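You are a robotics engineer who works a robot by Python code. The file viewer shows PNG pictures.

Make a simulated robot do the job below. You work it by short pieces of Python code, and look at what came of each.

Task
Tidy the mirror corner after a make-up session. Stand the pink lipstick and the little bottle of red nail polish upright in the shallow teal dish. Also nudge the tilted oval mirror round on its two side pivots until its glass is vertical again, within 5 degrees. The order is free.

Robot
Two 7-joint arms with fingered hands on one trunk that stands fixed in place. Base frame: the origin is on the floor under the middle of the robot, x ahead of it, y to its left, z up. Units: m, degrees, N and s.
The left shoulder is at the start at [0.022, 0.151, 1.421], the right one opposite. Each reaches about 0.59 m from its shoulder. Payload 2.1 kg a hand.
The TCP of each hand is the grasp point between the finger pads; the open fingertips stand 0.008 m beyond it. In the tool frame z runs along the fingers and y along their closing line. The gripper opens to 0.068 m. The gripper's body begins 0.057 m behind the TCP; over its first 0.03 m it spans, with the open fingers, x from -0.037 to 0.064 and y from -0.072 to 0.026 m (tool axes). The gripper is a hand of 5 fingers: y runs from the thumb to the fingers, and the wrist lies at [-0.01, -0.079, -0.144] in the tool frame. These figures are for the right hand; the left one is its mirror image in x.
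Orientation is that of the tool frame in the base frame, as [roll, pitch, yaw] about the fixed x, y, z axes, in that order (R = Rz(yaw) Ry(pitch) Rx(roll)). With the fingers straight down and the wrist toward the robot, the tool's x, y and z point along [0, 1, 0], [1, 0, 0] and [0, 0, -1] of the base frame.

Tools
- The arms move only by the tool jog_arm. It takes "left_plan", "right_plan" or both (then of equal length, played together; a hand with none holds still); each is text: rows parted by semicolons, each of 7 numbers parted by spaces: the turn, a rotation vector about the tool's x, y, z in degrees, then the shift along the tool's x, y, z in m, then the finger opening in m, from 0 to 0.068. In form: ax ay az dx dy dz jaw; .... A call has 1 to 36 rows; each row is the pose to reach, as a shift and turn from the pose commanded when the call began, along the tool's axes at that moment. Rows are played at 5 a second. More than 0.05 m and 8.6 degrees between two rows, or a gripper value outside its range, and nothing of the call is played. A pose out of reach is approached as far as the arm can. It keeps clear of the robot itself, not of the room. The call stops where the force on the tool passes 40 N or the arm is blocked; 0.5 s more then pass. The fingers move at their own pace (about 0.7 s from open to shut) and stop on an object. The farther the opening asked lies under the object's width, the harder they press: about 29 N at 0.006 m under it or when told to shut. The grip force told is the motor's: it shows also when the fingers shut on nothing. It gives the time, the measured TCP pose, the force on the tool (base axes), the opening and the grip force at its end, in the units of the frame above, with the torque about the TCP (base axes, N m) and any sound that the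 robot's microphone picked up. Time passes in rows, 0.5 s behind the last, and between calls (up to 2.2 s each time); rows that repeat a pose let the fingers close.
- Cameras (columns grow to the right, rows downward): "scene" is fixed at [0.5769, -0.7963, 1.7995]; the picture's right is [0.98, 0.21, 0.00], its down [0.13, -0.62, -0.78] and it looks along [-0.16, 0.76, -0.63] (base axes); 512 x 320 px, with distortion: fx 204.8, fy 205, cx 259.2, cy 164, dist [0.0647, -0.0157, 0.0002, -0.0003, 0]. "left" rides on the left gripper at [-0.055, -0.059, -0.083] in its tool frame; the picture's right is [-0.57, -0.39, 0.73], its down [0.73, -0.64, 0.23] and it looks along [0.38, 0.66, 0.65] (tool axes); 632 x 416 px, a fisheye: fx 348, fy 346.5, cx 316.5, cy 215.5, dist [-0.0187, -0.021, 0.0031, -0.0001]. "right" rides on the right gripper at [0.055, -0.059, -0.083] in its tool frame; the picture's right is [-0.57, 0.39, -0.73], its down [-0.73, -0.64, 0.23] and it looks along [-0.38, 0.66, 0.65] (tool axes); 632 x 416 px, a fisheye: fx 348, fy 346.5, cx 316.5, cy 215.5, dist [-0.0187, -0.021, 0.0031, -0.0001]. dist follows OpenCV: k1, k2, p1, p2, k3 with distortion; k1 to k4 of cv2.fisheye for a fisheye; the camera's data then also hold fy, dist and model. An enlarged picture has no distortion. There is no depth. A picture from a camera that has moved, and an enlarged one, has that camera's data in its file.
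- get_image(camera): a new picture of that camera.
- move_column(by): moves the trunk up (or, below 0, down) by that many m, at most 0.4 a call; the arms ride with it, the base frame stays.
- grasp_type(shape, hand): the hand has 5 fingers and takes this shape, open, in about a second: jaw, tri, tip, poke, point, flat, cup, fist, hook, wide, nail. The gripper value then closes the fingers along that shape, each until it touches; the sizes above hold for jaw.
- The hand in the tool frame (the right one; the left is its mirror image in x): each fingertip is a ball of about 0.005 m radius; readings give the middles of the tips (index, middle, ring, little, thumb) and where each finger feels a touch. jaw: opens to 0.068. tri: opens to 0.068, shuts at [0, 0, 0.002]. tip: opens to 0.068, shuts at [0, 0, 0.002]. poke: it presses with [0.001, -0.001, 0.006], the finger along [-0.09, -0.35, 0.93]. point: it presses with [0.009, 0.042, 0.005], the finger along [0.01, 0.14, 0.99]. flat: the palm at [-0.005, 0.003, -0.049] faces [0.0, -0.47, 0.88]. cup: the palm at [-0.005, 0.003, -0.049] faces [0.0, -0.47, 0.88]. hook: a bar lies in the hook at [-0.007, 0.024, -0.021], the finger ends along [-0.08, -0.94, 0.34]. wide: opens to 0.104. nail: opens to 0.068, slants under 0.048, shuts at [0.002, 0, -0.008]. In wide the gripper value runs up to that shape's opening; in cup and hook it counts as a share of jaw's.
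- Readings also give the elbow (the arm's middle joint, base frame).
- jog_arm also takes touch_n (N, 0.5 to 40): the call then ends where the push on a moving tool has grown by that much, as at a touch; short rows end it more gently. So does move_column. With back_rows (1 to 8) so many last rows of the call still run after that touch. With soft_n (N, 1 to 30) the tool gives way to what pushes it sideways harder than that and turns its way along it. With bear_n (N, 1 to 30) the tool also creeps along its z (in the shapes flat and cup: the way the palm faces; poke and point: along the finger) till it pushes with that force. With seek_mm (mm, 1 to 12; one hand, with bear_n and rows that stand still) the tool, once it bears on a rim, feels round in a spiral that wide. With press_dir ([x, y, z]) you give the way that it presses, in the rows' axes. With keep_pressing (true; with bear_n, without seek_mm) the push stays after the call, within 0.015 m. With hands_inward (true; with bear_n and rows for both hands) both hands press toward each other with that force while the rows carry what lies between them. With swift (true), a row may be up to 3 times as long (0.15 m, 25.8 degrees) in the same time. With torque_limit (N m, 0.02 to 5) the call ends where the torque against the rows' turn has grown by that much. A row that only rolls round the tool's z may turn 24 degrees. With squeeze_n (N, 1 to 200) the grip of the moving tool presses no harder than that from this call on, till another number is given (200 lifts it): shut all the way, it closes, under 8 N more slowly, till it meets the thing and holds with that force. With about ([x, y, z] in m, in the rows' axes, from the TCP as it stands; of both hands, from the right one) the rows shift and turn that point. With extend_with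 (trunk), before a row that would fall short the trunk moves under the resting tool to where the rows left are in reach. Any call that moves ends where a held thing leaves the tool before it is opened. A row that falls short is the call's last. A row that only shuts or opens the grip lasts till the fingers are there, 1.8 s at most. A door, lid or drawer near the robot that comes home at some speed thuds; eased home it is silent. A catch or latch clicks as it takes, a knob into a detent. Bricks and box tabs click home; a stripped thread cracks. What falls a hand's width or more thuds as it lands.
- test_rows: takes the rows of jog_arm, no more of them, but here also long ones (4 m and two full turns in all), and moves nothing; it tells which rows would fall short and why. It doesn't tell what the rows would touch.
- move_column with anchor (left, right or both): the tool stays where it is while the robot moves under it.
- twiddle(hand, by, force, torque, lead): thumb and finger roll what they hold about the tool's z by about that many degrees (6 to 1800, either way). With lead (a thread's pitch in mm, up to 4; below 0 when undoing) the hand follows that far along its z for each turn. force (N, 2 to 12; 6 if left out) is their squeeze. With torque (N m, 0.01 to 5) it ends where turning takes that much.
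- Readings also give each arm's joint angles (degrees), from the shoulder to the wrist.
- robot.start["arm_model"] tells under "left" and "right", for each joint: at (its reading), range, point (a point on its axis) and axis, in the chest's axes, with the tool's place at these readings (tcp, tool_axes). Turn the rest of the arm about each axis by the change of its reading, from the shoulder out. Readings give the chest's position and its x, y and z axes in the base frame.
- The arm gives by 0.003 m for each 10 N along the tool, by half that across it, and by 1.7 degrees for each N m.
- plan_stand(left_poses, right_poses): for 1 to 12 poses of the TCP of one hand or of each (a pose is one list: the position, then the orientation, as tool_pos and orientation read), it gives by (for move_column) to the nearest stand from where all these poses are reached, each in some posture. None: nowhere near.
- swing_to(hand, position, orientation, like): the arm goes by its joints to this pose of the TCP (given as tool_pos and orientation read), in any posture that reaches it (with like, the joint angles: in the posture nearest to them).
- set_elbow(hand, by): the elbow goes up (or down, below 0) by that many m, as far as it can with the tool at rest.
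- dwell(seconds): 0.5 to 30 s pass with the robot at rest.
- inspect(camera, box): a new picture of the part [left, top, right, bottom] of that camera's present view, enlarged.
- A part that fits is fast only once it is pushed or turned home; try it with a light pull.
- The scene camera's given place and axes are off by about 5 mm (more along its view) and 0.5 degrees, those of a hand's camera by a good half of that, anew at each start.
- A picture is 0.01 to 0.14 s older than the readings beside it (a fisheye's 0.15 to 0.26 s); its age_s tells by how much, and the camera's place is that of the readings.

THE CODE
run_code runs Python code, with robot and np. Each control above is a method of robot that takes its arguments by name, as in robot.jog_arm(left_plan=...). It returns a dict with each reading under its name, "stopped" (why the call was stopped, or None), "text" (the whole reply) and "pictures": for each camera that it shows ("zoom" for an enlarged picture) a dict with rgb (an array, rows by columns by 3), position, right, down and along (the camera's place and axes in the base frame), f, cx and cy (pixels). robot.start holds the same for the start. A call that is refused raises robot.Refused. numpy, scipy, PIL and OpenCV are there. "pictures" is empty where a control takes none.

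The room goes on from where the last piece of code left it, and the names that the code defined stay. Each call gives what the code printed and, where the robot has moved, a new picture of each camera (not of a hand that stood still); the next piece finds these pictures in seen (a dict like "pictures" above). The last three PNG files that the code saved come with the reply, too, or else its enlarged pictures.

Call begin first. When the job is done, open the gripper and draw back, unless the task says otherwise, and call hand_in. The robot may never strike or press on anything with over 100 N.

Request:
begin()

```text
The code runs in /workdir/runs/start0.
t: 0.0
left_tool_pos: [0.3538, 0.1659, 1.6124]
left_orientation: [-179.9, 0.0, 90.1]
left_ft_force: [-0.2, -1.2, 0.4]
left_wrist_torque: [-0.01, 0.02, 0.01]
left_width: 0.0678
left_grip_force: 0.1
left_shape: jaw
left_fingertips: [[-0.004, 0.0387, 0.002], [0.007, 0.0387, 0.0028], [0.0185, 0.0384, 0.0002], [0.028, 0.0369, -0.0123], [-0.0006, -0.038, 0.0014]]
left_joint angles: [137.0, 16.8, -61.0, 31.4, 66.7, -114.0, 12.1]
left_elbow: [0.1605, 0.1939, 1.5846]
right_tool_pos: [0.3681, -0.0896, 1.5137]
right_orientation: [-180.0, 0.1, 90.0]
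right_ft_force: [0.3, 0.1, 0.0]
right_wrist_torque: [-0.02, -0.03, 0.03]
right_width: 0.0674
right_grip_force: 0.1
right_shape: jaw
right_fingertips: [[0.004, 0.0376, 0.0014], [-0.0067, 0.0384, 0.003], [-0.0182, 0.0393, 0.0003], [-0.0277, 0.0371, -0.0122], [0.0, -0.0384, 0.0007]]
right_joint angles: [117.3, 26.2, -64.4, 78.5, -103.9, 108.4, -132.1]
right_elbow: [0.2007, -0.2283, 1.5275]
trunk travel left (down, up): [-0.659, 0.244]
chest position: [0.0073, 0.0001, 1.4204]
chest axes: [[0.9999, -0.0002, -0.0114], [0.0002, 1.0, -0.0001], [0.0114, 0.0001, 0.9999]]
at 0 s; pictures: scene, right, left
```

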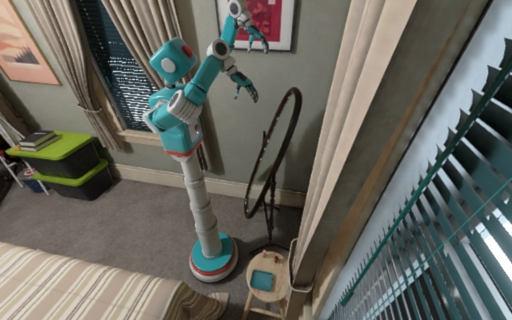

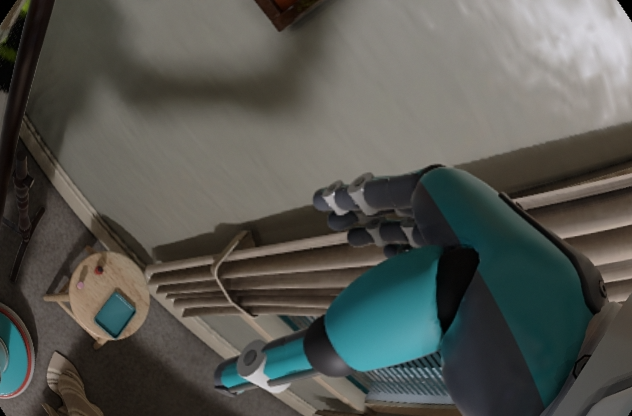

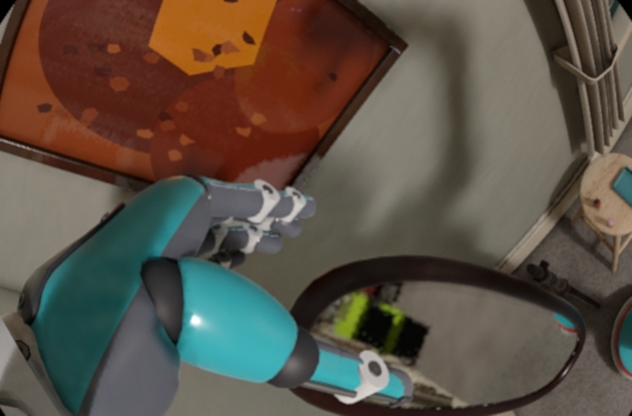

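```python
import json
print(robot.start.keys())
print(robot.start["arm_model"])
for k,p in robot.start["pictures"].items():
    print(k,{a:(b if a!='rgb' else b.shape) for a,b in p.items()})
r1=robot.inspect(camera="scene",box=[200,70,340,320])
r2=robot.inspect(camera="scene",box=[230,235,310,315])
r3=robot.inspect(camera="right",box=[50,235,170,355])
print(r3['text'])
print({a:(b if a!='rgb' else b.shape) for a,b in r3['pictures']['zoom'].items()})
```

```text
dict_keys(['stopped', 'text', 't', 'left_tool_pos', 'left_orientation', 'left_ft_force', 'left_wrist_torque', 'left_width', 'left_grip_force', 'left_shape', 'left_fingertips', 'left_joint angles', 'left_elbow', 'right_tool_pos', 'right_orientation', 'right_ft_force', 'right_wrist_torque', 'right_width', 'right_grip_force', 'right_shape', 'right_fingertips', 'right_joint angles', 'right_elbow', 'trunk travel left (down, up)', 'chest position', 'chest axes', 'pictures', 'arm_model'])
{'left': {'at': [137.04, 16.79, -60.98, 31.44, 66.7, -113.99, 12.09], 'range': [[-66.0, 170.0], [-23.0, 147.0], [-147.0, 147.0], [2.0, 144.0], [-164.0, 164.0], [-115.0, 115.0], [-172.0, 172.0]], 'point': [[0.0143, 0.0915, 0.0002], [0.0143, 0.1507, 0.0003], [0.0569, 0.1696, 0.0463], [0.1515, 0.1925, 0.1669], [0.1936, 0.2022, 0.2211], [0.2564, 0.1761, 0.3401], [0.2901, 0.1761, 0.2966]], 'axis': [[0.0, -1.0, -0.0001], [-0.7345, -0.0001, 0.6786], [-0.6497, -0.2887, -0.7032], [0.7374, -0.4643, -0.4906], [-0.4579, 0.1904, -0.8684], [-0.1644, -0.9781, -0.1277], [-0.6121, -0.0004, 0.7908]], 'slides': [False, False, False, False, False, False, False], 'tcp': [0.3375, 0.1662, 0.1973], 'tool_axes': [[-0.0012, 1.0, -0.0005], [0.9999, 0.0012, 0.0129], [0.0129, -0.0005, -0.9999]]}, 'right': {'at': [117.35, 26.24, -64.37, 78.53, -103.87, 108.44, -132.06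], 'range': [[-66.0, 170.0], [-23.0, 147.0], [-147.0, 147.0], [2.0, 144.0], [-164.0, 164.0], [-115.0, 115.0], [-172.0, 172.0]], 'point': [[0.0143, -0.0918, 0.0002], [0.0143, -0.151, 0.0002], [0.0664, -0.18, 0.0274], [0.1918, -0.2271, 0.1053], [0.2307, -0.1967, 0.154], [0.2729, -0.1001, 0.2416], [0.3067, -0.1001, 0.1982]], 'axis': [[0.0, -1.0, -0.0001], [0.4629, 0.0001, -0.8864], [0.7951, -0.4422, 0.4152], [-0.5869, -0.3881, 0.7106], [0.3081, 0.7046, 0.6393], [-0.5862, 0.6698, -0.4557], [0.6133, -0.0006, -0.7898]], 'slides': [False, False, False, False, False, False, False], 'tcp': [0.3542, -0.0903, 0.0989], 'tool_axes': [[0.0003, 1.0, -0.0005], [0.9999, -0.0003, 0.0145], [0.0145, -0.0005, -0.9999]]}}
scene {'position': array([ 0.5769, -0.7963,  1.7995]), 'right': array([0.978 , 0.2086, 0.    ]), 'down': array([ 0.1315, -0.6164, -0.7763]), 'along': array([-0.162 ,  0.7593, -0.6303]), 'f': 204.8, 'cx': 259.2, 'cy': 164.0, 'fy': 205.0, 'dist': array([ 0.0647, -0.0157,  0.0002, -0.0003,  0.    ]), 'model': 'radial', 'age_s': 0.093, 'rgb': (320, 512, 3)}
right {'position': array([ 0.311 , -0.0355,  1.5973]), 'right': array([ 0.3868, -0.5661,  0.7279]), 'down': array([-0.6413, -0.7325, -0.2288]), 'along': array([ 0.6627, -0.3782, -0.6463]), 'f': 348.0, 'cx': 316.5, 'cy': 215.5, 'fy': 346.5, 'dist': array([-0.0187, -0.021 ,  0.0031, -0.0001]), 'model': 'fisheye', 'age_s': 0.172, 'rgb': (416, 632, 3)}
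left {'position': array([0.2958, 0.1111, 1.6965]), 'right': array([-0.3881, -0.5671, -0.7264]), 'down': array([-0.6411,  0.7324, -0.2293]), 'along': array([ 0.6621,  0.3768, -0.6478]), 'f': 348.0, 'cx': 316.5, 'cy': 215.5, 'fy': 346.5, 'dist': array([-0.0187, -0.021 ,  0.0031, -0.0001]), 'model': 'fisheye', 'age_s': 0.208, 'rgb': (416, 632, 3)}
2.84 times; it has an f, cx and cy of its own
{'position': array([ 0.311 , -0.0355,  1.5973]), 'right': array([ 0.3868, -0.5661,  0.7279]), 'down': array([-0.6413, -0.7325, -0.2288]), 'along': array([ 0.6627, -0.3782, -0.6463]), 'f': 988.6, 'cx': 1077.0, 'cy': 2.9, 'age_s': 0.172, 'rgb': (632, 632, 3)}
at 0 s; pictures: 002_zoom.png, 003_zoom.png, 004_zoom.png
```

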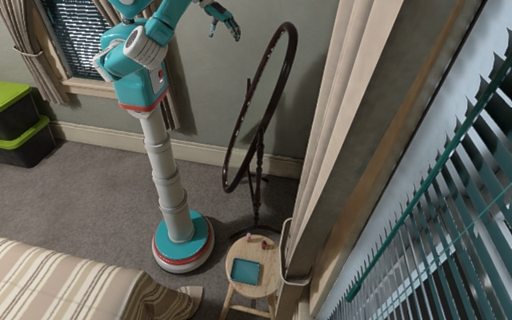

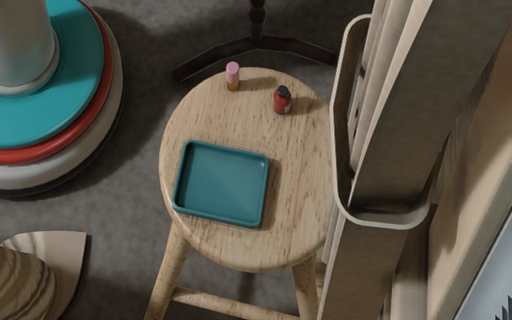

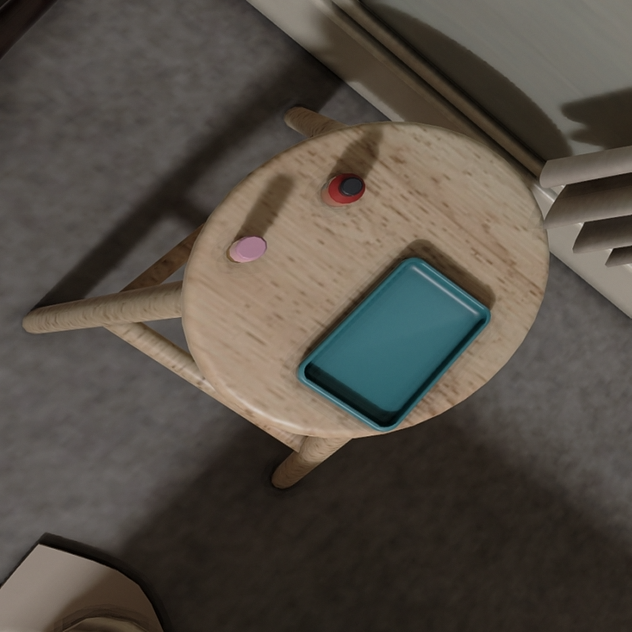

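```python
import cv2
from PIL import Image, ImageDraw
from scipy.spatial.transform import Rotation as Rot
np.set_printoptions(precision=4,suppress=True)
def ray(p,u,v):
    f=p['f'];fy=p.get('fy',f)
    m=p.get('model')
    K=np.array([[f,0,p['cx']],[0,fy,p['cy']],[0,0,1.]])
    pt=np.array([[[u,v]]],float)
    if m=='fisheye':
        x,y=cv2.fisheye.undistortPoints(pt,K,np.array(p['dist'],float))[0,0]
    elif m=='radial':
        x,y=cv2.undistortPoints(pt,K,np.array(p['dist'],float))[0,0]
    else:
        x,y=(u-p['cx'])/f,(v-p['cy'])/fy
    d=x*np.array(p['right'])+y*np.array(p['down'])+np.array(p['along'])
    return np.array(p['position']),d/np.linalg.norm(d)
def proj(p,X):
    X=np.atleast_2d(np.array(X,float))-np.array(p['position'])
    c=np.stack([X@p['right'],X@p['down'],X@p['along']],1)
    f=p['f'];fy=p.get('fy',f);m=p.get('model')
    if m=='fisheye':
        r=np.hypot(c[:,0],c[:,1]);th=np.arctan2(r,c[:,2]);k=p['dist']
        td=th*(1+k[0]*th**2+k[1]*th**4+k[2]*th**6+k[3]*th**8)
        x=c[:,0]/np.maximum(r,1e-9)*td;y=c[:,1]/np.maximum(r,1e-9)*td
    else:
        x=c[:,0]/c[:,2];y=c[:,1]/c[:,2]
        if m=='radial':
            k=p['dist'];r2=x*x+y*y;g=1+k[0]*r2+k[1]*r2**2+k[4]*r2**3
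            x,y=x*g+2*k[2]*x*y+k[3]*(r2+2*x*x),y*g+k[2]*(r2+2*y*y)+2*k[3]*x*y
    return np.stack([x*f+p['cx'],y*fy+p['cy']],1)
def tri(obs):
    A=np.zeros((3,3));b=np.zeros(3);R=[ray(*o) for o in obs]
    for o,d in R:
        M=np.eye(3)-np.outer(d,d);A+=M;b+=M@o
    X=np.linalg.solve(A,b)
    return X,[float(np.round(np.linalg.norm(np.cross(X-o,d)),4)) for o,d in R]
def onz(p,u,v,z):
    o,d=ray(p,u,v);return o+d*(z-o[2])/d[2]
def zoom(cam,box):
    return robot.inspect(camera=cam,box=[int(b) for b in box])['pictures']['zoom']
def save(p,name):
    Image.fromarray(p['rgb'] if isinstance(p,dict) else p).save(name)
zs1=r1['pictures']['zoom'];zs2=r2['pictures']['zoom'];zr1=r3['pictures']['zoom']
print('lip top',tri([(zs2,233,66),(zr1,251,248)]))
print('polish top',tri([(zs2,283,90),(zr1,352,186)]))
for a,b in [((185,140),(298,372)),((270,156),(413,256)),((262,228),(492,314)),((172,208),(386,431))]:
    print('dish',tri([(zs2,*a),(zr1,*b)]))
zs3=zoom('scene',[230,80,320,160]);zs4=zoom('scene',[225,150,315,260]);zl1=zoom('left',[280,230,632,416])
```

```text
lip top (array([ 0.4638, -0.1078,  0.4972]), [0.0014, 0.0014])
polish top (array([ 0.5477, -0.1249,  0.4879]), [0.0006, 0.0006])
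dish (array([ 0.4133, -0.216 ,  0.4545]), [0.0015, 0.0015])
dish (array([ 0.5415, -0.2128,  0.4529]), [0.0017, 0.0017])
dish (array([ 0.5456, -0.3097,  0.444 ]), [0.0018, 0.0018])
dish (array([ 0.4155, -0.3108,  0.4463]), [0.0007, 0.0007])
at 0 s; pictures: 005_zoom.png, 006_zoom.png, 007_zoom.png
```

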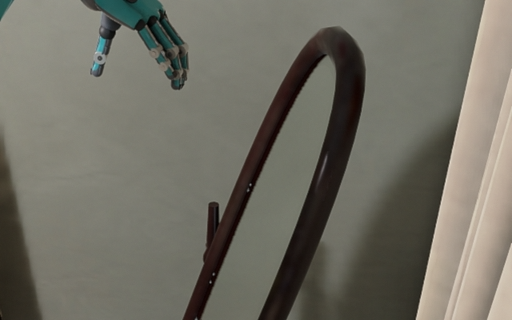

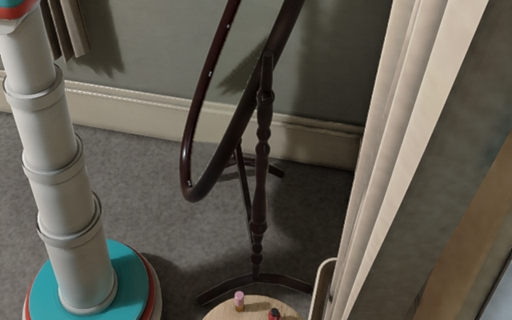

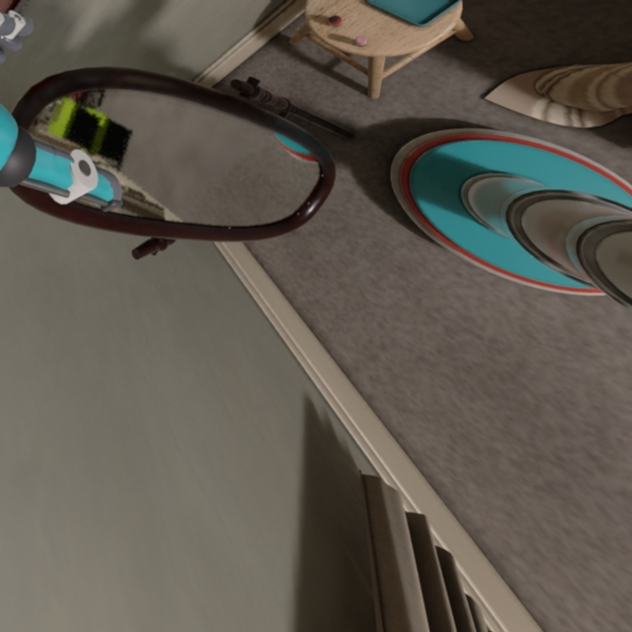

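```python
print('near post top',tri([(zs4,268,54),(zl1,236,84)]))
print('far post top',tri([(zs3,213,204),(zl1,136,254)]))
print('near pivot',tri([(zs4,266,96),(zl1,256,92)]))
zl2=zoom('left',[500,240,610,350]);zl3=zoom('left',[290,240,440,416]);zl4=zoom('left',[440,300,600,416])
```

```text
near post top (array([0.4585, 0.1712, 0.974 ]), [0.0062, 0.0062])
far post top (array([0.311 , 0.6084, 0.9717]), [0.0075, 0.0075])
near pivot (array([0.4529, 0.1669, 0.8522]), [0.0135, 0.0135])
at 0 s; pictures: 008_zoom.png, 009_zoom.png, 010_zoom.png
```

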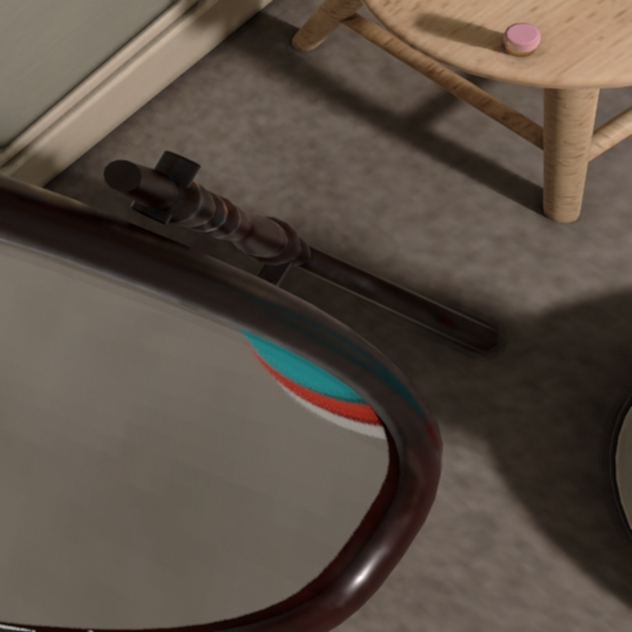

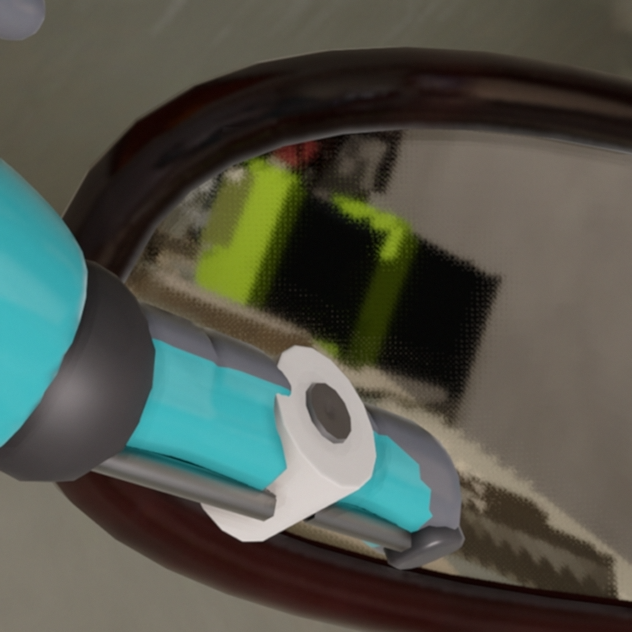

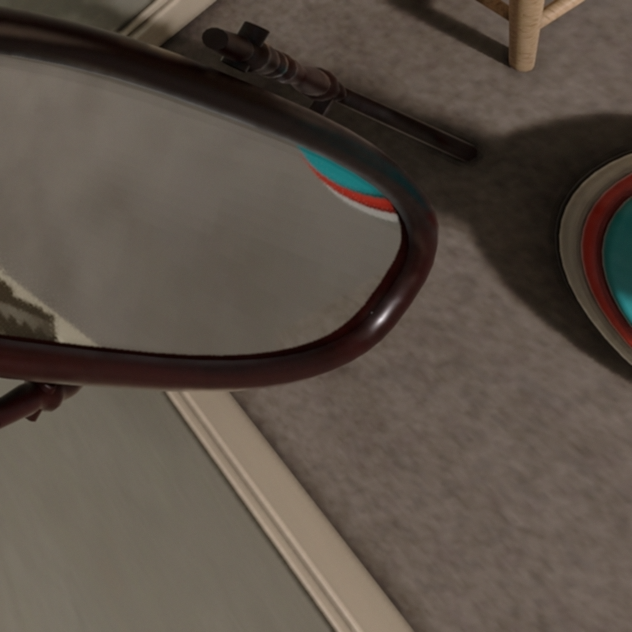

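```python
from scipy.optimize import least_squares
def mirror_pts(q,n=720,off=0):
    cx,cy,cz,yaw,tilt,a,b=q[:7]
    u=np.array([-np.sin(yaw),np.cos(yaw),0]);nh=np.array([np.cos(yaw),np.sin(yaw),0])
    v=np.cos(tilt)*np.array([0,0,1.])+np.sin(tilt)*nh
    t=np.linspace(0,2*np.pi,n)
    return np.array([cx,cy,cz])+np.outer(a*np.cos(t),u)+np.outer(b*np.sin(t),v)
obs=[(zs3,[(332,40),(305,62),(275,120),(245,190),(215,260),(195,315),(350,70),(342,130),(318,200),(290,270),(272,315)]),
     (zs4,[(232,5),(212,60),(196,110),(187,150),(186,185),(195,194),(212,172),(235,130),(260,75),(292,10)]),
     (zl3,[(100,220),(170,150),(280,100),(400,85),(520,92),(620,110),(130,515),(250,570),(400,603)]),
     (zl4,[(10,32),(120,58),(230,100),(330,148),(400,190),(420,235),(400,290),(350,340),(270,368),(150,372),(20,360)])]
def res(q):
    P=mirror_pts(q,3000);r=[]
    for p,pts in obs:
        for uv in pts:
            o,d=ray(p,*uv)
            r.append(np.min(np.linalg.norm(np.cross(P-o,d),axis=1)))
    return np.array(r)
s=least_squares(res,[0.39,0.39,0.9,0.3,0.3,0.2,0.45],diff_step=1e-3)
q0=s.x;print(q0,np.degrees(q0[3:5]),res(q0))
P=mirror_pts(q0);print(P[P[:,2].argmax()],P[P[:,2].argmin()])
```

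```text
[0.3656 0.402  0.7941 0.28   0.3098 0.2089 0.6165] [16.0424 17.7526] [0.0054 0.0087 0.005  0.0011 0.0013 0.0045 0.0002 0.0077 0.0041 0.0005
 0.001  0.0016 0.0006 0.0002 0.0053 0.0205 0.0032 0.0008 0.0018 0.0039
 0.006  0.0179 0.0025 0.0084 0.0104 0.0076 0.0032 0.0106 0.0068 0.0036
 0.0043 0.0051 0.0153 0.0117 0.0121 0.0128 0.0028 0.0076 0.0062 0.0053
 0.0085]
[0.5464 0.4535 1.3813] [0.1851 0.3496 0.2069]
at 0 s; pictures: none, as the robot has not moved
```

```python
last=dict(robot.start)
def upd(r):
    global last
    for k,v in r.items():
        if k!='pictures': last[k]=v
    return r
def Rm(o): return Rot.from_euler('xyz',o,degrees=True).as_matrix()
def eul(R): return Rot.from_matrix(R).as_euler('xyz',degrees=True)
def pose(h): return np.array(last[h+'_tool_pos'],float),Rm(last[h+'_orientation'])
def Rax(ax,deg): 
    ax=np.array(ax,float);return Rot.from_rotvec(ax/np.linalg.norm(ax)*np.radians(deg)).as_matrix()
jaw={'left':0.068,'right':0.068}
def rows_for(h,wps,step=0.03,astep=7,j=None,hold=0):
    p0,R0=pose(h);pp,Rp=p0,R0;rows=[]
    j=jaw[h] if j is None else j
    for (p,R) in wps:
        p=pp if p is None else np.array(p,float);R=Rp if R is None else R
        rv=Rot.from_matrix(Rp.T@R).as_rotvec()
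        n=max(1,int(np.ceil(max(np.linalg.norm(p-pp)/step,np.degrees(np.linalg.norm(rv))/astep))))
        for i in range(1,n+1):
            pi=pp+(p-pp)*i/n;Ri=Rp@Rot.from_rotvec(rv*i/n).as_matrix()
            rows.append(list(np.degrees(Rot.from_matrix(R0.T@Ri).as_rotvec()))+list(R0.T@(pi-p0))+[j])
        pp,Rp=p,R
    rows+= [rows[-1]]*hold
    return rows
def txt(rows): return '; '.join(' '.join('%.5f'%x for x in r) for r in rows)
def brief(r,h):
    print('t',r.get('t'),'stopped:',r.get('stopped'),'|',h,'pos',r.get(h+'_tool_pos'),'ori',r.get(h+'_orientation'),'F',r.get(h+'_ft_force'),'w',r.get(h+'_width'),'g',r.get(h+'_grip_force'),'\n   q',r.get(h+'_joint angles'),'elbow',r.get(h+'_elbow'),'chest',r.get('chest position'))
    known=('t:','left_','right_','trunk','chest')
    ex=[l for l in r['text'].split('\n') if not l.startswith(known)]
    if ex: print('   ',ex)
    tt=[l for l in r['text'].split('\n') if 'touch' in l and l.startswith(h)]
    if tt: print('   ',tt)
def go(h,wps,step=0.03,astep=7,j=None,hold=0,**kw):
    rows=rows_for(h,wps,step,astep,j,hold)
    assert len(rows)<=36,len(rows)
    if j is not None: jaw[h]=j
    r=upd(robot.jog_arm(**{h+'_plan':txt(rows)},**kw));brief(r,h);return r
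def test(h,wps,step=0.03,astep=7):
    r=robot.test_rows(**{h+'_plan':txt(rows_for(h,wps,step,astep))});print(r['text']);return r
p,R=pose('right')
test('right',[(p,Rax([0,0,1],65)@R)])
p,R=pose('left')
test('left',[(p,Rax([0,0,1],40)@R)])
```

```text
right hand would fall short: row 7, 8, 9, 10 (row 7: joint 7 at its end (1 is at the shoulder); short by 0.001 m and 6.0 degrees; another posture of the arm reaches the last pose; with extend_with the robot looks for a place from which the rows are in reach)
right fingertips at the last pose, as now bent (base frame): [[0.379, -0.054, 1.512], [0.39, -0.058, 1.511], [0.399, -0.062, 1.514], [0.408, -0.069, 1.526], [0.35, -0.126, 1.513]]
every row is in reach
left fingertips at the last pose, as now bent (base frame): [[0.382, 0.188, 1.61], [0.376, 0.197, 1.609], [0.369, 0.205, 1.612], [0.361, 0.212, 1.624], [0.321, 0.141, 1.611]]
at 0 s; pictures: scene
```

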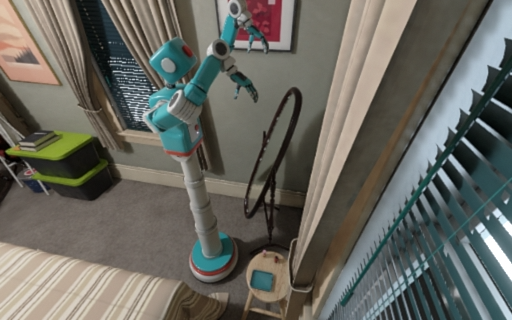

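```python
p,R=pose('right')
test('right',[(p,Rax([0,1,0],15)@Rax([0,0,1],35)@R)])
r=go('right',[(p,Rax([0,1,0],15)@Rax([0,0,1],35)@R)])
p,R=pose('left')
test('left',[(p+[-0.02,0.06,-0.03],Rax([0,1,0],20)@Rax([0,0,1],25)@R)])
```

```text
every row is in reach
right fingertips at the last pose, as now bent (base frame): [[0.394, -0.065, 1.505], [0.401, -0.074, 1.502], [0.408, -0.083, 1.503], [0.415, -0.092, 1.514], [0.336, -0.113, 1.521]]
t 2.3 stopped: None | right pos [0.3667, -0.0908, 1.5139] ori [-168.1, -8.2, 121.5] F [0.6, 0.3, -0.8] w 0.0674 g 0.1 
   q [118.1, 21.7, -64.3, 52.0, -84.0, 107.5, -170.2] elbow [0.2032, -0.2075, 1.5267] chest [0.0074, -0.0006, 1.422]
    ["right joints allow a turn about the tool's z of: [80.0, 0.0]"]
left hand would fall short: row 3, 4, 5 (row 3: joint 6 at its end (1 is at the shoulder); short by 0.013 m and 6.0 degrees; the last pose is in reach with the trunk moved by 0.1 m; with extend_with the robot looks for a place from which the rows are in reach)
left fingertips at the last pose, as now bent (base frame): [[0.364, 0.239, 1.567], [0.36, 0.249, 1.568], [0.357, 0.259, 1.572], [0.355, 0.267, 1.585], [0.297, 0.21, 1.593]]
at 2 s; pictures: scene, right
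```

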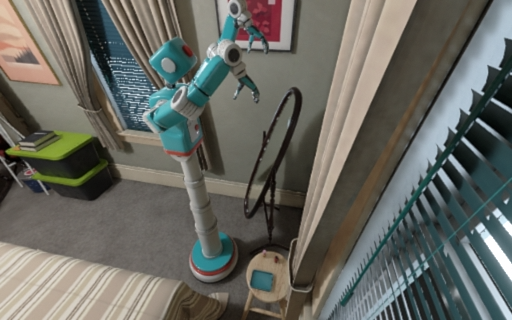

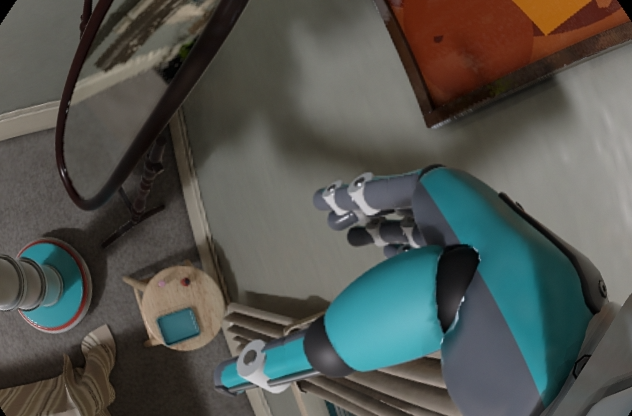

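```python
R2=seen['right']
zr2=zoom('right',[40,0,260,220]);zr3=zoom('right',[130,255,235,360]);zr4=zoom('right',[95,115,235,255])
```

```text
at 2 s; pictures: 018_zoom.png, 019_zoom.png, 020_zoom.png
```

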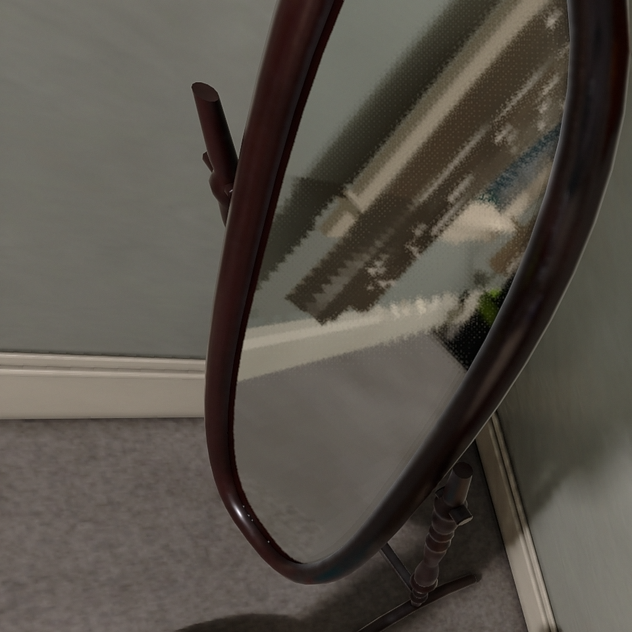

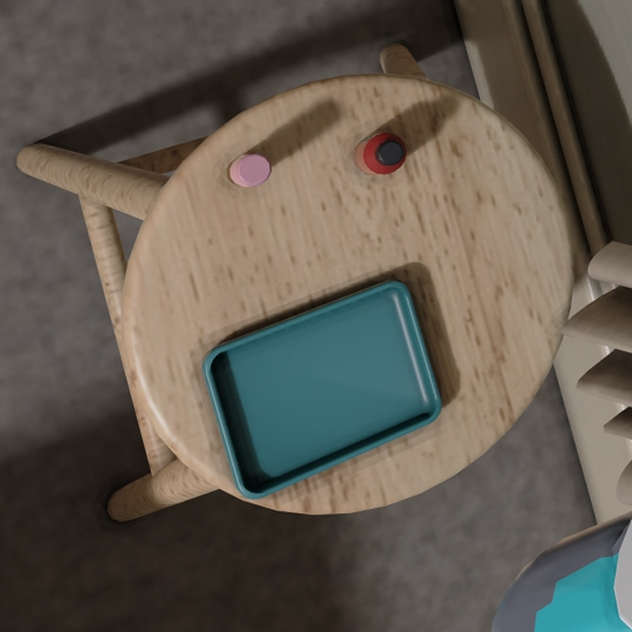

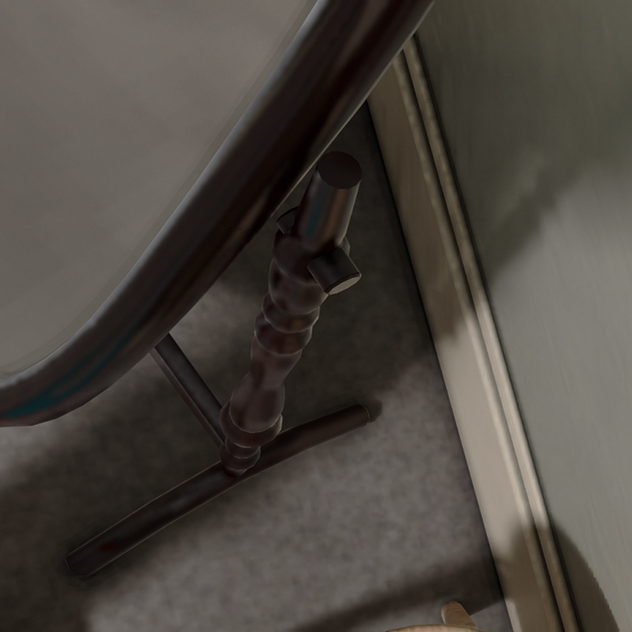

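```python
NP=tri([(zr4,339,170),(zl2,121,175),(zs4,268,54)]);print('near post top',NP)
FP=tri([(zr2,205,91),(zl1,136,254),(zs3,213,204)]);print('far post top',FP)
print('near pivot end',tri([(zr4,343,285),(zl2,182,160),(zs4,266,97)]))
print('near foot',tri([(zr4,75,568),(zl2,492,338),(zs4,199,301)]))
print('lip',tri([(zs2,233,66),(zr1,251,248),(zr3,253,169),(zl2,523,36)]))
print('pol',tri([(zs2,283,90),(zr1,352,186),(zr3,389,152)]))
obs.append((zr2,[(308,10),(275,120),(243,240),(224,350),(221,440),(235,505),(265,550),(305,573),(350,555),(420,475),(500,365),(565,240),(597,120),(600,20)]))
def mirror_pts(q,n=720):
    cx,cy,cz,yaw,tilt,a,b=q[:7];e=q[7] if len(q)>7 else 2
    u=np.array([-np.sin(yaw),np.cos(yaw),0]);nh=np.array([np.cos(yaw),np.sin(yaw),0])
    v=np.cos(tilt)*np.array([0,0,1.])+np.sin(tilt)*nh
    t=np.linspace(0,2*np.pi,n)
    c,s_=np.cos(t),np.sin(t);rr=(np.abs(c)**e+np.abs(s_)**e)**(-1/e)
    return np.array([cx,cy,cz])+np.outer(a*c*rr,u)+np.outer(b*s_*rr,v)
s=least_squares(res,list(q0)+[2.2],diff_step=1e-3)
q1=s.x;print(q1,np.degrees(q1[3:5]),res(q1))
P=mirror_pts(q1);print(P[P[:,2].argmax()],P[P[:,2].argmin()])
def overlay(p,pts,name,sc=1,col=(0,255,0),rad=1):
    im=Image.fromarray(p['rgb']).resize((p['rgb'].shape[1]*sc,p['rgb'].shape[0]*sc),Image.LANCZOS);d=ImageDraw.Draw(im)
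    pts=np.atleast_2d(pts)
    ok=((pts-p['position'])@p['along'])>0.01
    for u,v in proj(p,pts[ok]):
        u=(u+.5)*sc;v=(v+.5)*sc
        d.ellipse([u-rad,v-rad,u+rad,v+rad],fill=col)
    if name: im.save(name)
    return im
P=mirror_pts(q1,150)
overlay(zr2,P,'a.png');overlay(zs1,P,'b.png',2);overlay(zl1,P,'c.png')
```

```text
near post top (array([0.4583, 0.1727, 0.9738]), [0.0024, 0.0055, 0.006])
far post top (array([0.3091, 0.6105, 0.9711]), [0.0038, 0.0066, 0.0088])
near pivot end (array([0.4639, 0.1425, 0.8762]), [0.0011, 0.0056, 0.0054])
near foot (array([ 0.2933,  0.111 , -0.0097]), [0.0038, 0.0125, 0.0091])
lip (array([ 0.4593, -0.1057,  0.4911]), [0.0056, 0.005, 0.0028, 0.011])
pol (array([ 0.5471, -0.1224,  0.4832]), [0.0011, 0.0032, 0.0036])
[0.3663 0.4026 0.8005 0.287  0.3132 0.1937 0.5797 2.792 ] [16.4424 17.9427] [0.0007 0.0038 0.0013 0.0015 0.0006 0.0033 0.0028 0.0031 0.0003 0.001
 0.0008 0.0034 0.0008 0.0048 0.0086 0.0118 0.0058 0.0008 0.0038 0.0012
 0.0064 0.0006 0.0014 0.0003 0.0013 0.0022 0.0029 0.0004 0.0004 0.0024
 0.0003 0.0007 0.0002 0.0038 0.0068 0.0092 0.0115 0.0076 0.0004 0.0017
 0.0011 0.0042 0.0026 0.0036 0.0011 0.0044 0.0003 0.0008 0.0063 0.0015
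 0.0036 0.0026 0.0005 0.0015 0.0028]
[0.5376 0.4527 1.352 ] [0.1951 0.3516 0.2491]
at 2 s; pictures: a.png, b.png, c.png
```

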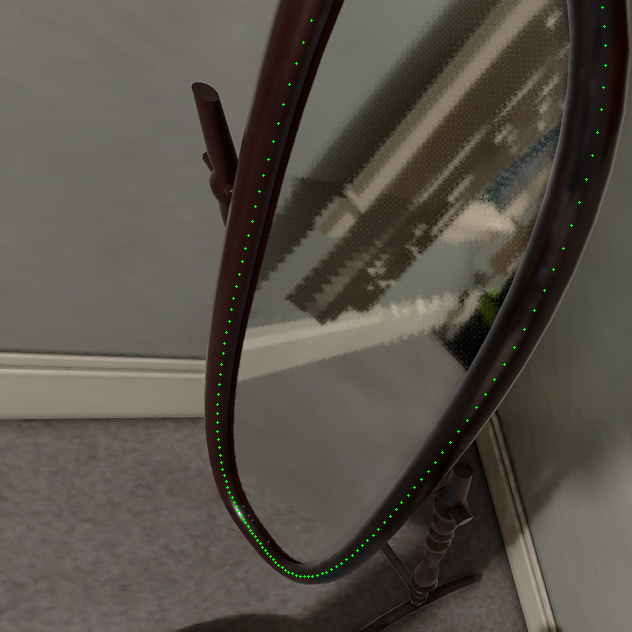

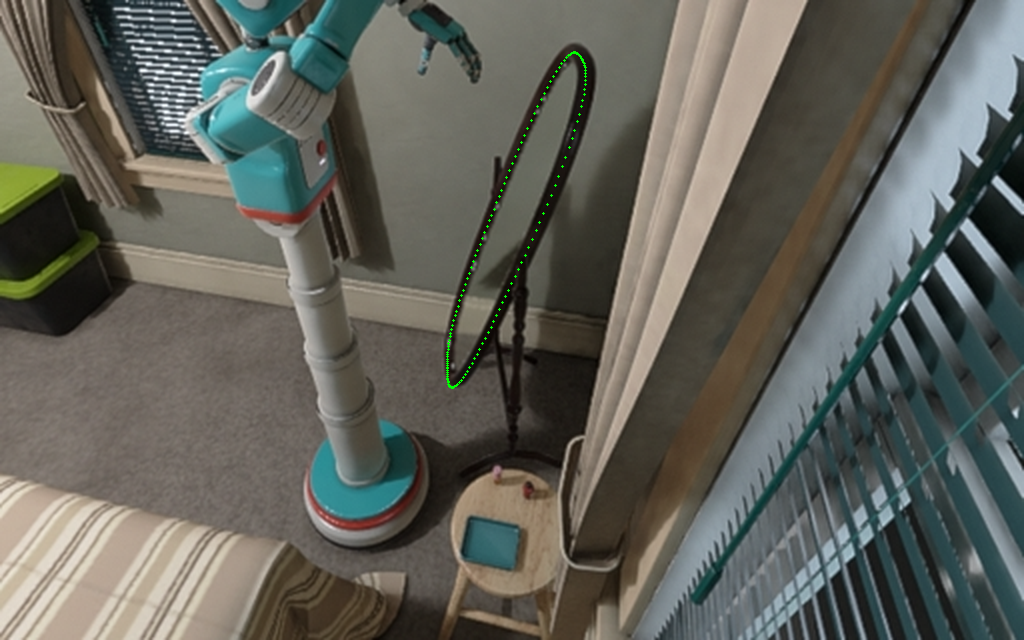

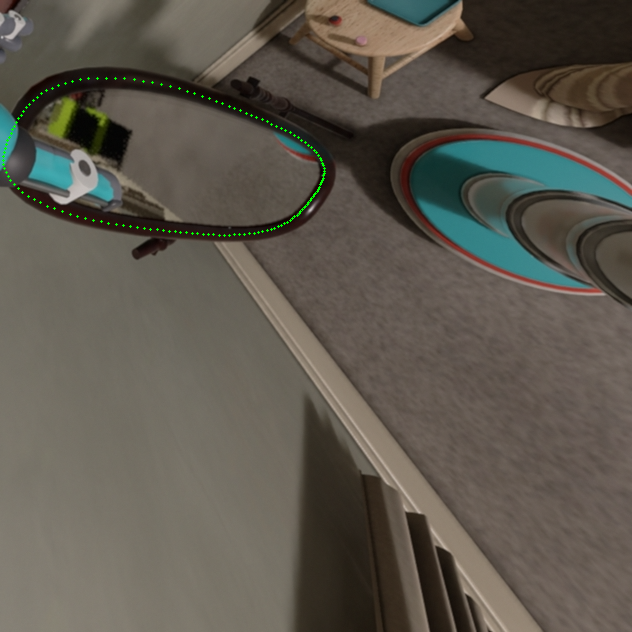

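```python
AM=robot.start['arm_model']
def fk(h,q,chest=None,axes=None,allp=False):
    m=AM[h];Rr=np.eye(3);t=np.zeros(3);pts=[]
    for i in range(7):
        a=np.array(m['axis'][i]);pt=np.array(m['point'][i])
        pts.append(Rr@pt+t)
        Ri=Rot.from_rotvec(a/np.linalg.norm(a)*np.radians(q[i]-m['at'][i])).as_matrix()
        t=Rr@(pt-Ri@pt)+t;Rr=Rr@Ri
    c=np.array(last['chest position'] if chest is None else chest);A=np.array(last['chest axes'] if axes is None else axes).T
    p=c+A@(Rr@np.array(m['tcp'])+t);R=A@Rr@np.array(m['tool_axes']).T
    if allp: return p,R,np.array([c+A@x for x in pts])
    return p,R
print(fk('right',last['right_joint angles']),pose('right'))
Rd=Rm([180,0,90])
for tilt in [0,20,40,60]:
    for nm,pp in [('pol',[0.547,-0.122,0.47]),('lip',[0.46,-0.106,0.475]),('dish',[0.48,-0.26,0.48])]:
        R=Rax([0,1,0],-tilt)@Rd
        r=robot.plan_stand(right_poses=[list(pp)+list(eul(R))])
        print(tilt,nm,r['text'])
```

```text
(array([ 0.3604, -0.0919,  1.5154]), array([[-0.5171,  0.8202, -0.2448],
       [ 0.8441,  0.536 ,  0.0127],
       [ 0.1416, -0.2001, -0.9695]])) (array([ 0.3667, -0.0908,  1.5139]), array([[-0.5172,  0.8189, -0.2487],
       [ 0.8439,  0.5363,  0.0113],
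       [ 0.1426, -0.2041, -0.9685]]))
0 pol by: None
0 lip by: -0.6
0 dish by: -0.6
20 pol by: None
20 lip by: -0.6
20 dish by: -0.6
40 pol by: None
40 lip by: -0.6
40 dish by: -0.6
60 pol by: None
60 lip by: None
60 dish by: None
at 2 s; pictures: scene
```

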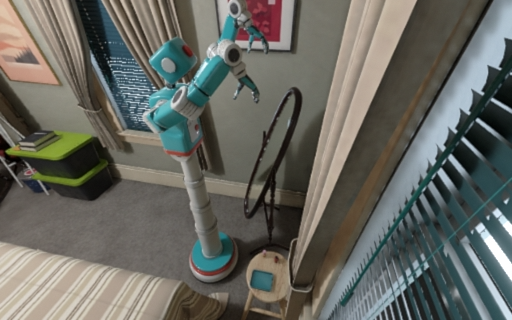

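```python
import time
t0=time.time()
for z in [0.47,0.49,0.52]:
  for tilt in [0,15,30,45]:
    out=[]
    for yaw in [-90,-45,0,45,90,180]:
        R=Rax([0,1,0],-tilt)@Rax([0,0,1],yaw)@Rd
        r=robot.plan_stand(right_poses=[[0.547,-0.122,z]+list(eul(R))])
        out.append(r['by'])
    print(z,tilt,out)
    if time.time()-t0>100: break
print(time.time()-t0)
```

```text
0.47 0 [None, None, None, None, None, None]
0.47 15 [None, None, None, None, None, None]
0.47 30 [None, None, None, None, None, None]
0.47 45 [None, None, None, None, None, None]
0.49 0 [None, None, None, None, None, None]
0.49 15 [None, None, None, None, None, None]
0.49 30 [None, None, None, None, None, None]
0.49 45 [None, None, None, None, None, None]
0.52 0 [None, None, None, None, None, None]
0.52 15 [None, None, -0.6, None, None, None]
0.52 30 [None, None, -0.6, None, None, None]
0.52 45 [None, None, -0.6, -0.6, None, None]
6.355286598205566
at 2 s; pictures: scene
```

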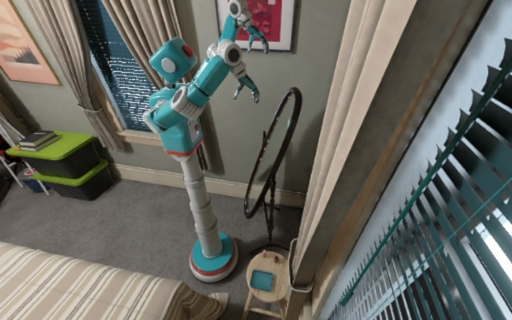

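```python
def ik(h,p,R,q0,chest=None,axes=None,w=0.0005,margin=2):
    rg=np.array(AM[h]['range']);lo=rg[:,0]+margin;hi=rg[:,1]-margin
    q0=np.clip(np.array(q0,float),lo+.1,hi-.1)
    def f(q):
        pp,RR=fk(h,q,chest,axes)
        return np.concatenate([(pp-p),0.15*Rot.from_matrix(RR@R.T).as_rotvec(),w*np.radians(q-q0)])
    s=least_squares(f,q0,bounds=(lo,hi),x_scale=50,max_nfev=60)
    e=f(s.x);return s.x,np.linalg.norm(e[:3]),np.degrees(np.linalg.norm(e[3:6])/0.15)
seeds=[[10,20,0,90,0,0,0],[0,30,-30,100,60,40,-60],[0,30,-30,100,-60,-40,60],[0,30,-30,100,60,-40,-60],[0,30,-30,100,-60,40,60],[30,30,0,80,120,30,-120],[30,30,0,80,-120,30,120]]
for h,sg in [('left',1),('right',-1)]:
    print(h,'zero',fk(h,[0,0,0,90,0,0,0],allp=True))
for h,pp in [('left',[0.25,0.2,1.15]),('right',[0.28,-0.17,1.2])]:
  for tilt in [20,45]:
    R=Rax([0,1,0],-tilt)@Rd
    for sd in seeds:
        q,e,ea=ik(h,np.array(pp),R,sd)
        if e<0.003: print(h,tilt,q.round(0),round(e,4),round(ea,1),fk(h,q,allp=True)[2][[3,5]].round(2).tolist())
```

```text
left zero (array([0.4091, 0.1402, 1.1519]), array([[ 0.0001,  0.6078,  0.794 ],
       [ 1.    , -0.0001, -0.0001],
       [ 0.    ,  0.794 , -0.6078]]), array([[0.0217, 0.0909, 1.422 ],
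       [0.0218, 0.1501, 1.422 ],
       [0.0212, 0.1501, 1.3565],
       [0.0454, 0.1501, 1.2034],
       [0.1097, 0.1502, 1.1775],
       [0.2468, 0.1501, 1.1764],
       [0.3018, 0.1501, 1.1761]]))
right zero (array([ 0.4092, -0.1418,  1.1519]), array([[ 0.    ,  0.6077,  0.7941],
       [ 1.    , -0.0001,  0.    ],
       [ 0.    ,  0.7941, -0.6077]]), array([[ 0.0217, -0.0924,  1.422 ],
       [ 0.0217, -0.1516,  1.422 ],
       [ 0.0212, -0.1516,  1.3565],
       [ 0.0454, -0.1517,  1.2035],
       [ 0.1098, -0.1516,  1.1776],
       [ 0.2468, -0.1517,  1.1766],
       [ 0.3018, -0.1517,  1.1761]]))
left 20 [-35.  20.  10. 136.  13. -45.  11.] 0.0 0.0 [[-0.08, 0.23, 1.24], [0.13, 0.21, 1.26]]
left 20 [-10.  77. -44. 136. 154.  55. -84.] 0.0 0.0 [[0.03, 0.36, 1.35], [0.13, 0.21, 1.26]]
left 20 [-33.  63. -14. 136. -19. -48.  76.] 0.0 0.0 [[-0.02, 0.34, 1.32], [0.13, 0.21, 1.26]]
left 20 [-28.  -4.  21. 136.  26. -54. -21.] 0.0 0.0 [[-0.06, 0.14, 1.22], [0.13, 0.21, 1.26]]
left 20 [-36.  55.  -8. 136. -14. -46.  65.] 0.0 0.0 [[-0.03, 0.33, 1.3], [0.13, 0.21, 1.26]]
left 20 [ -34.   61.  -12.  136.  162.   47. -107.] 0.0 0.0 [[-0.02, 0.34, 1.32], [0.13, 0.21, 1.26]]
left 20 [ -25.  -11.   25.  136. -152.   58.  150.] 0.0 0.0 [[-0.05, 0.12, 1.22], [0.13, 0.21, 1.26]]
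left 45 [-42.  13.   9. 123.   8.   0.   8.] 0.0 0.0 [[-0.1, 0.2, 1.25], [0.09, 0.21, 1.2]]
left 45 [-36.  55. -23. 123. 101.  46. -63.] 0.0 0.0 [[-0.04, 0.32, 1.3], [0.09, 0.21, 1.2]]
left 45 [-38.  53. -20. 123. -80. -43. 116.] 0.0 0.0 [[-0.05, 0.32, 1.3], [0.09, 0.21, 1.2]]
left 45 [-42.  14.   8. 123.  68.   1. -52.] 0.0 0.0 [[-0.1, 0.21, 1.25], [0.09, 0.21, 1.2]]
left 45 [-42.  12.   9. 123. -52.   1.  68.] 0.0 0.0 [[-0.1, 0.2, 1.25], [0.09, 0.21, 1.2]]
left 45 [-42.  39.  -8. 123.  96.  28. -67.] 0.0 0.0 [[-0.08, 0.29, 1.28], [0.09, 0.21, 1.2]]
left 45 [-39.  -2.  18. 123. -93.  16. 101.] 0.0 0.0 [[-0.1, 0.15, 1.24], [0.09, 0.21, 1.2]]
right 45 [-34.   8.   5. 136.   3. -20.   6.] 0.0 0.0 [[-0.08, -0.18, 1.23], [0.12, -0.18, 1.25]]
right 45 [-19.  60. -33. 136. 124.  55. -84.] 0.0 0.0 [[0.0, -0.33, 1.3], [0.12, -0.18, 1.25]]
right 45 [-32.  40. -13. 136. -50. -37.  77.] 0.0 0.0 [[-0.05, -0.29, 1.26], [0.12, -0.18, 1.25]]
right 45 [-31. -12.  15. 136.  42. -29. -43.] 0.0 0.0 [[-0.07, -0.11, 1.23], [0.12, -0.18, 1.25]]
right 45 [-34.  28.  -5. 136. -39. -27.  60.] 0.0 0.0 [[-0.07, -0.25, 1.25], [0.12, -0.18, 1.25]]
right 45 [ -33.   34.   -9.  136.  134.   32. -111.] 0.0 0.0 [[-0.06, -0.27, 1.26], [0.12, -0.18, 1.25]]
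right 45 [ -30.  -14.   17.  136. -136.   30.  133.] 0.0 0.0 [[-0.07, -0.1, 1.23], [0.12, -0.18, 1.25]]
at 2 s; pictures: none, as the robot has not moved
```

```python
yawM=np.radians(17.5);uM=np.array([-np.sin(yawM),np.cos(yawM),0]);nM=np.array([np.cos(yawM),np.sin(yawM),0])
PIV=np.array([0.387,0.40,0.875])
def mirror_cloud(tilt):
    v=np.cos(np.radians(tilt))*np.array([0,0,1.])+np.sin(np.radians(tilt))*nM
    pts=[];t=np.linspace(0,2*np.pi,200);e=2.8;rr=(np.abs(np.cos(t))**e+np.abs(np.sin(t))**e)**(-1/e)
    for k in [1,.85,.7,.55,.4,.2]:
        pts.append(PIV-0.078*v+k*(np.outer(0.194*np.cos(t)*rr,uM)+np.outer(0.58*np.sin(t)*rr,v)))
    for pp in (NP[0],FP[0]):
        pts.append(np.array([[pp[0],pp[1],z] for z in np.linspace(0,0.975,60)]))
    return np.vstack(pts)
def armpts(h,q,chest=None,axes=None):
    p,R,J=fk(h,q,chest,axes,True);sx=-1 if h=='left' else 1
    loc=np.array([[0,0.045,0],[0,-0.045,0],[-0.035*sx,0.04,-0.015],[0.055*sx,-0.059,-0.083],[0,0.02,-0.06],[-0.03*sx,0,-0.07],[0,-0.04,-0.1]])
    seg=[J[1]+(J[3]-J[1])*k for k in (0,.5,1)]+[J[3]+(J[5]-J[3])*k for k in (.33,.66,1)]
    return np.vstack([p+loc@R.T,seg])
def clear(h,q,C,chest=None,axes=None):
    A=armpts(h,q,chest,axes);return np.linalg.norm(A[:,None]-C[None],axis=2).min()
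C18=mirror_cloud(18)
tg={}
for h,pp,tl in [('left',[0.25,0.2,1.17],30),('right',[0.29,-0.19,1.2],40)]:
    R=Rax([0,1,0],-tl)@Rd
    q,e,ea=ik(h,np.array(pp),R,[-35,20,5,130,0,-30,10]);tg[h]=(pp,R,q);print(h,q.round(0),e,ea)
    qa=np.array(last[h+'_joint angles'])
    for k in np.linspace(0,1,9):
        qq=qa+(q-qa)*k;print('  ',fk(h,qq)[0].round(3),round(clear(h,qq,C18),3))
# wall position from the baseboard foot line
print([onz(zr4,*uv,0).round(3) for uv in [(368,105),(430,330),(505,610)]])
```

```text
left [-40.  20.  10. 138.   8. -32.  16.] 4.295302515320589e-07 0.00017152130039699054
   [0.347 0.165 1.615] 0.378
   [0.421 0.135 1.525] 0.301
   [0.46  0.106 1.428] 0.25
   [0.469 0.085 1.338] 0.219
   [0.454 0.08  1.263] 0.192
   [0.42  0.096 1.206] 0.164
   [0.372 0.128 1.168] 0.155
   [0.312 0.168 1.155] 0.19
   [0.25 0.2  1.17] 0.245
right [-30.  17.   7. 136.   4. -29.  15.] 1.269266792031105e-07 6.256090838682114e-05
   [ 0.36  -0.092  1.515] 0.471
   [ 0.36  -0.007  1.473] 0.383
   [0.344 0.042 1.47 ] 0.35
   [0.345 0.042 1.485] 0.354
   [0.371 0.    1.48 ] 0.372
   [ 0.397 -0.062  1.433] 0.395
   [ 0.398 -0.122  1.353] 0.424
   [ 0.36  -0.166  1.267] 0.439
   [ 0.29 -0.19  1.2 ] 0.459
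[array([0.739, 0.649, 0.   ]), array([0.739, 0.326, 0.   ]), array([ 0.738, -0.067,  0.   ])]
at 2 s; pictures: none, as the robot has not moved
```

```python
for h in ['left','right']:
    pp,R,q=tg[h]
    r=upd(robot.swing_to(hand=h,position=list(pp),orientation=[float(x) for x in eul(R)],like=[float(x) for x in q]));brief(r,h)
```

```text
t 7.7 stopped: None | left pos [0.2487, 0.2011, 1.17] ori [149.9, 0.1, 89.9] F [-0.4, 0.2, 0.8] w 0.0679 g 0.1 
   q [-41.6, 19.7, 10.9, 139.3, 7.8, -31.3, 15.4] elbow [-0.0961, 0.2291, 1.2512] chest [0.0048, 0.0006, 1.4206]
t 12.5 stopped: None | right pos [0.2902, -0.1894, 1.2003] ori [139.9, 0.1, 90.0] F [-1.0, 0.2, 0.4] w 0.0676 g 0.0 
   q [-30.5, 16.0, 8.0, 136.5, 5.4, -29.3, 12.9] elbow [-0.0632, -0.2143, 1.2286] chest [0.0019, -0.0003, 1.4208]
at 12 s; pictures: scene, right, left
```

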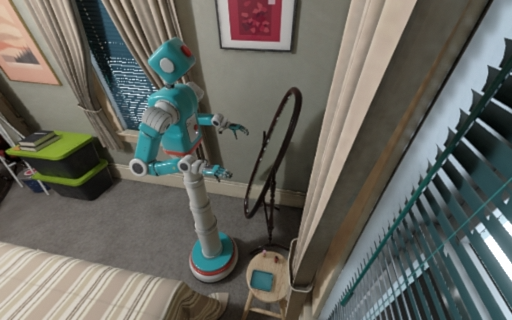

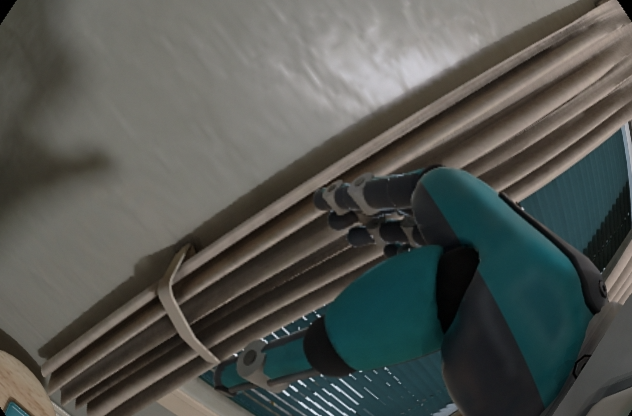

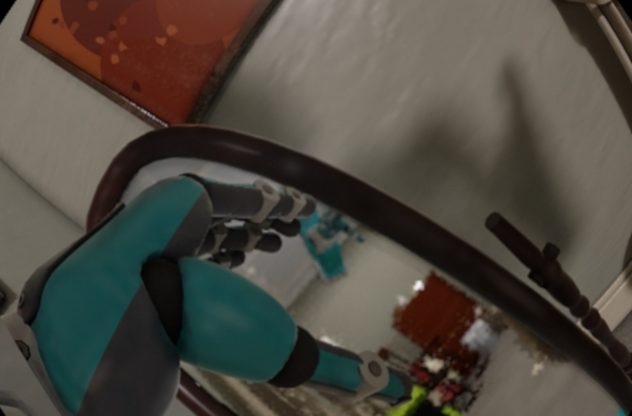

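```python
L3=seen['left'];S=seen['scene']
for z in [0.4,0.55,0.7]: print('bed',z,onz(S,0,243,z).round(2),onz(S,183,281,z).round(2))
print('tieback',tri([(zs2,352,212),(seen['right'],163,293)]))
r=upd(robot.move_column(by=-0.25));brief(r,'left');brief(r,'right');print(r['chest axes'],r['trunk travel left (down, up)'])
```

```text
bed 0.4 [-1.39 -0.35  0.4 ] [-0.01 -0.35  0.4 ]
bed 0.55 [-1.18 -0.4   0.55] [ 0.06 -0.4   0.55]
bed 0.7 [-0.96 -0.45  0.7 ] [ 0.12 -0.44  0.7 ]
tieback (array([ 0.6796, -0.3554,  0.8603]), [0.074, 0.074])
t 15.9 stopped: None | left pos [0.2502, 0.1993, 0.9199] ori [149.8, 0.1, 89.9] F [0.3, 0.8, -1.0] w 0.0679 g 0.1 
   q [-41.4, 17.7, 11.9, 140.1, 9.4, -29.5, 12.5] elbow [-0.0953, 0.2257, 1.0067] chest [0.015, 0.0007, 1.1724]
t 15.9 stopped: None | right pos [0.2905, -0.1915, 0.95] ori [139.9, 0.1, 90.0] F [-0.2, 0.1, 0.7] w 0.0676 g 0.1 
   q [-31.3, 15.1, 9.2, 138.2, 6.5, -27.2, 11.6] elbow [-0.0661, -0.2134, 0.9871] chest [0.015, 0.0007, 1.1724]
[[0.9982, 0.0, -0.0597], [0.0, 1.0, -0.0001], [0.0597, 0.0001, 0.9982]] [-0.409, 0.494]
at 16 s; pictures: scene, right, left
```

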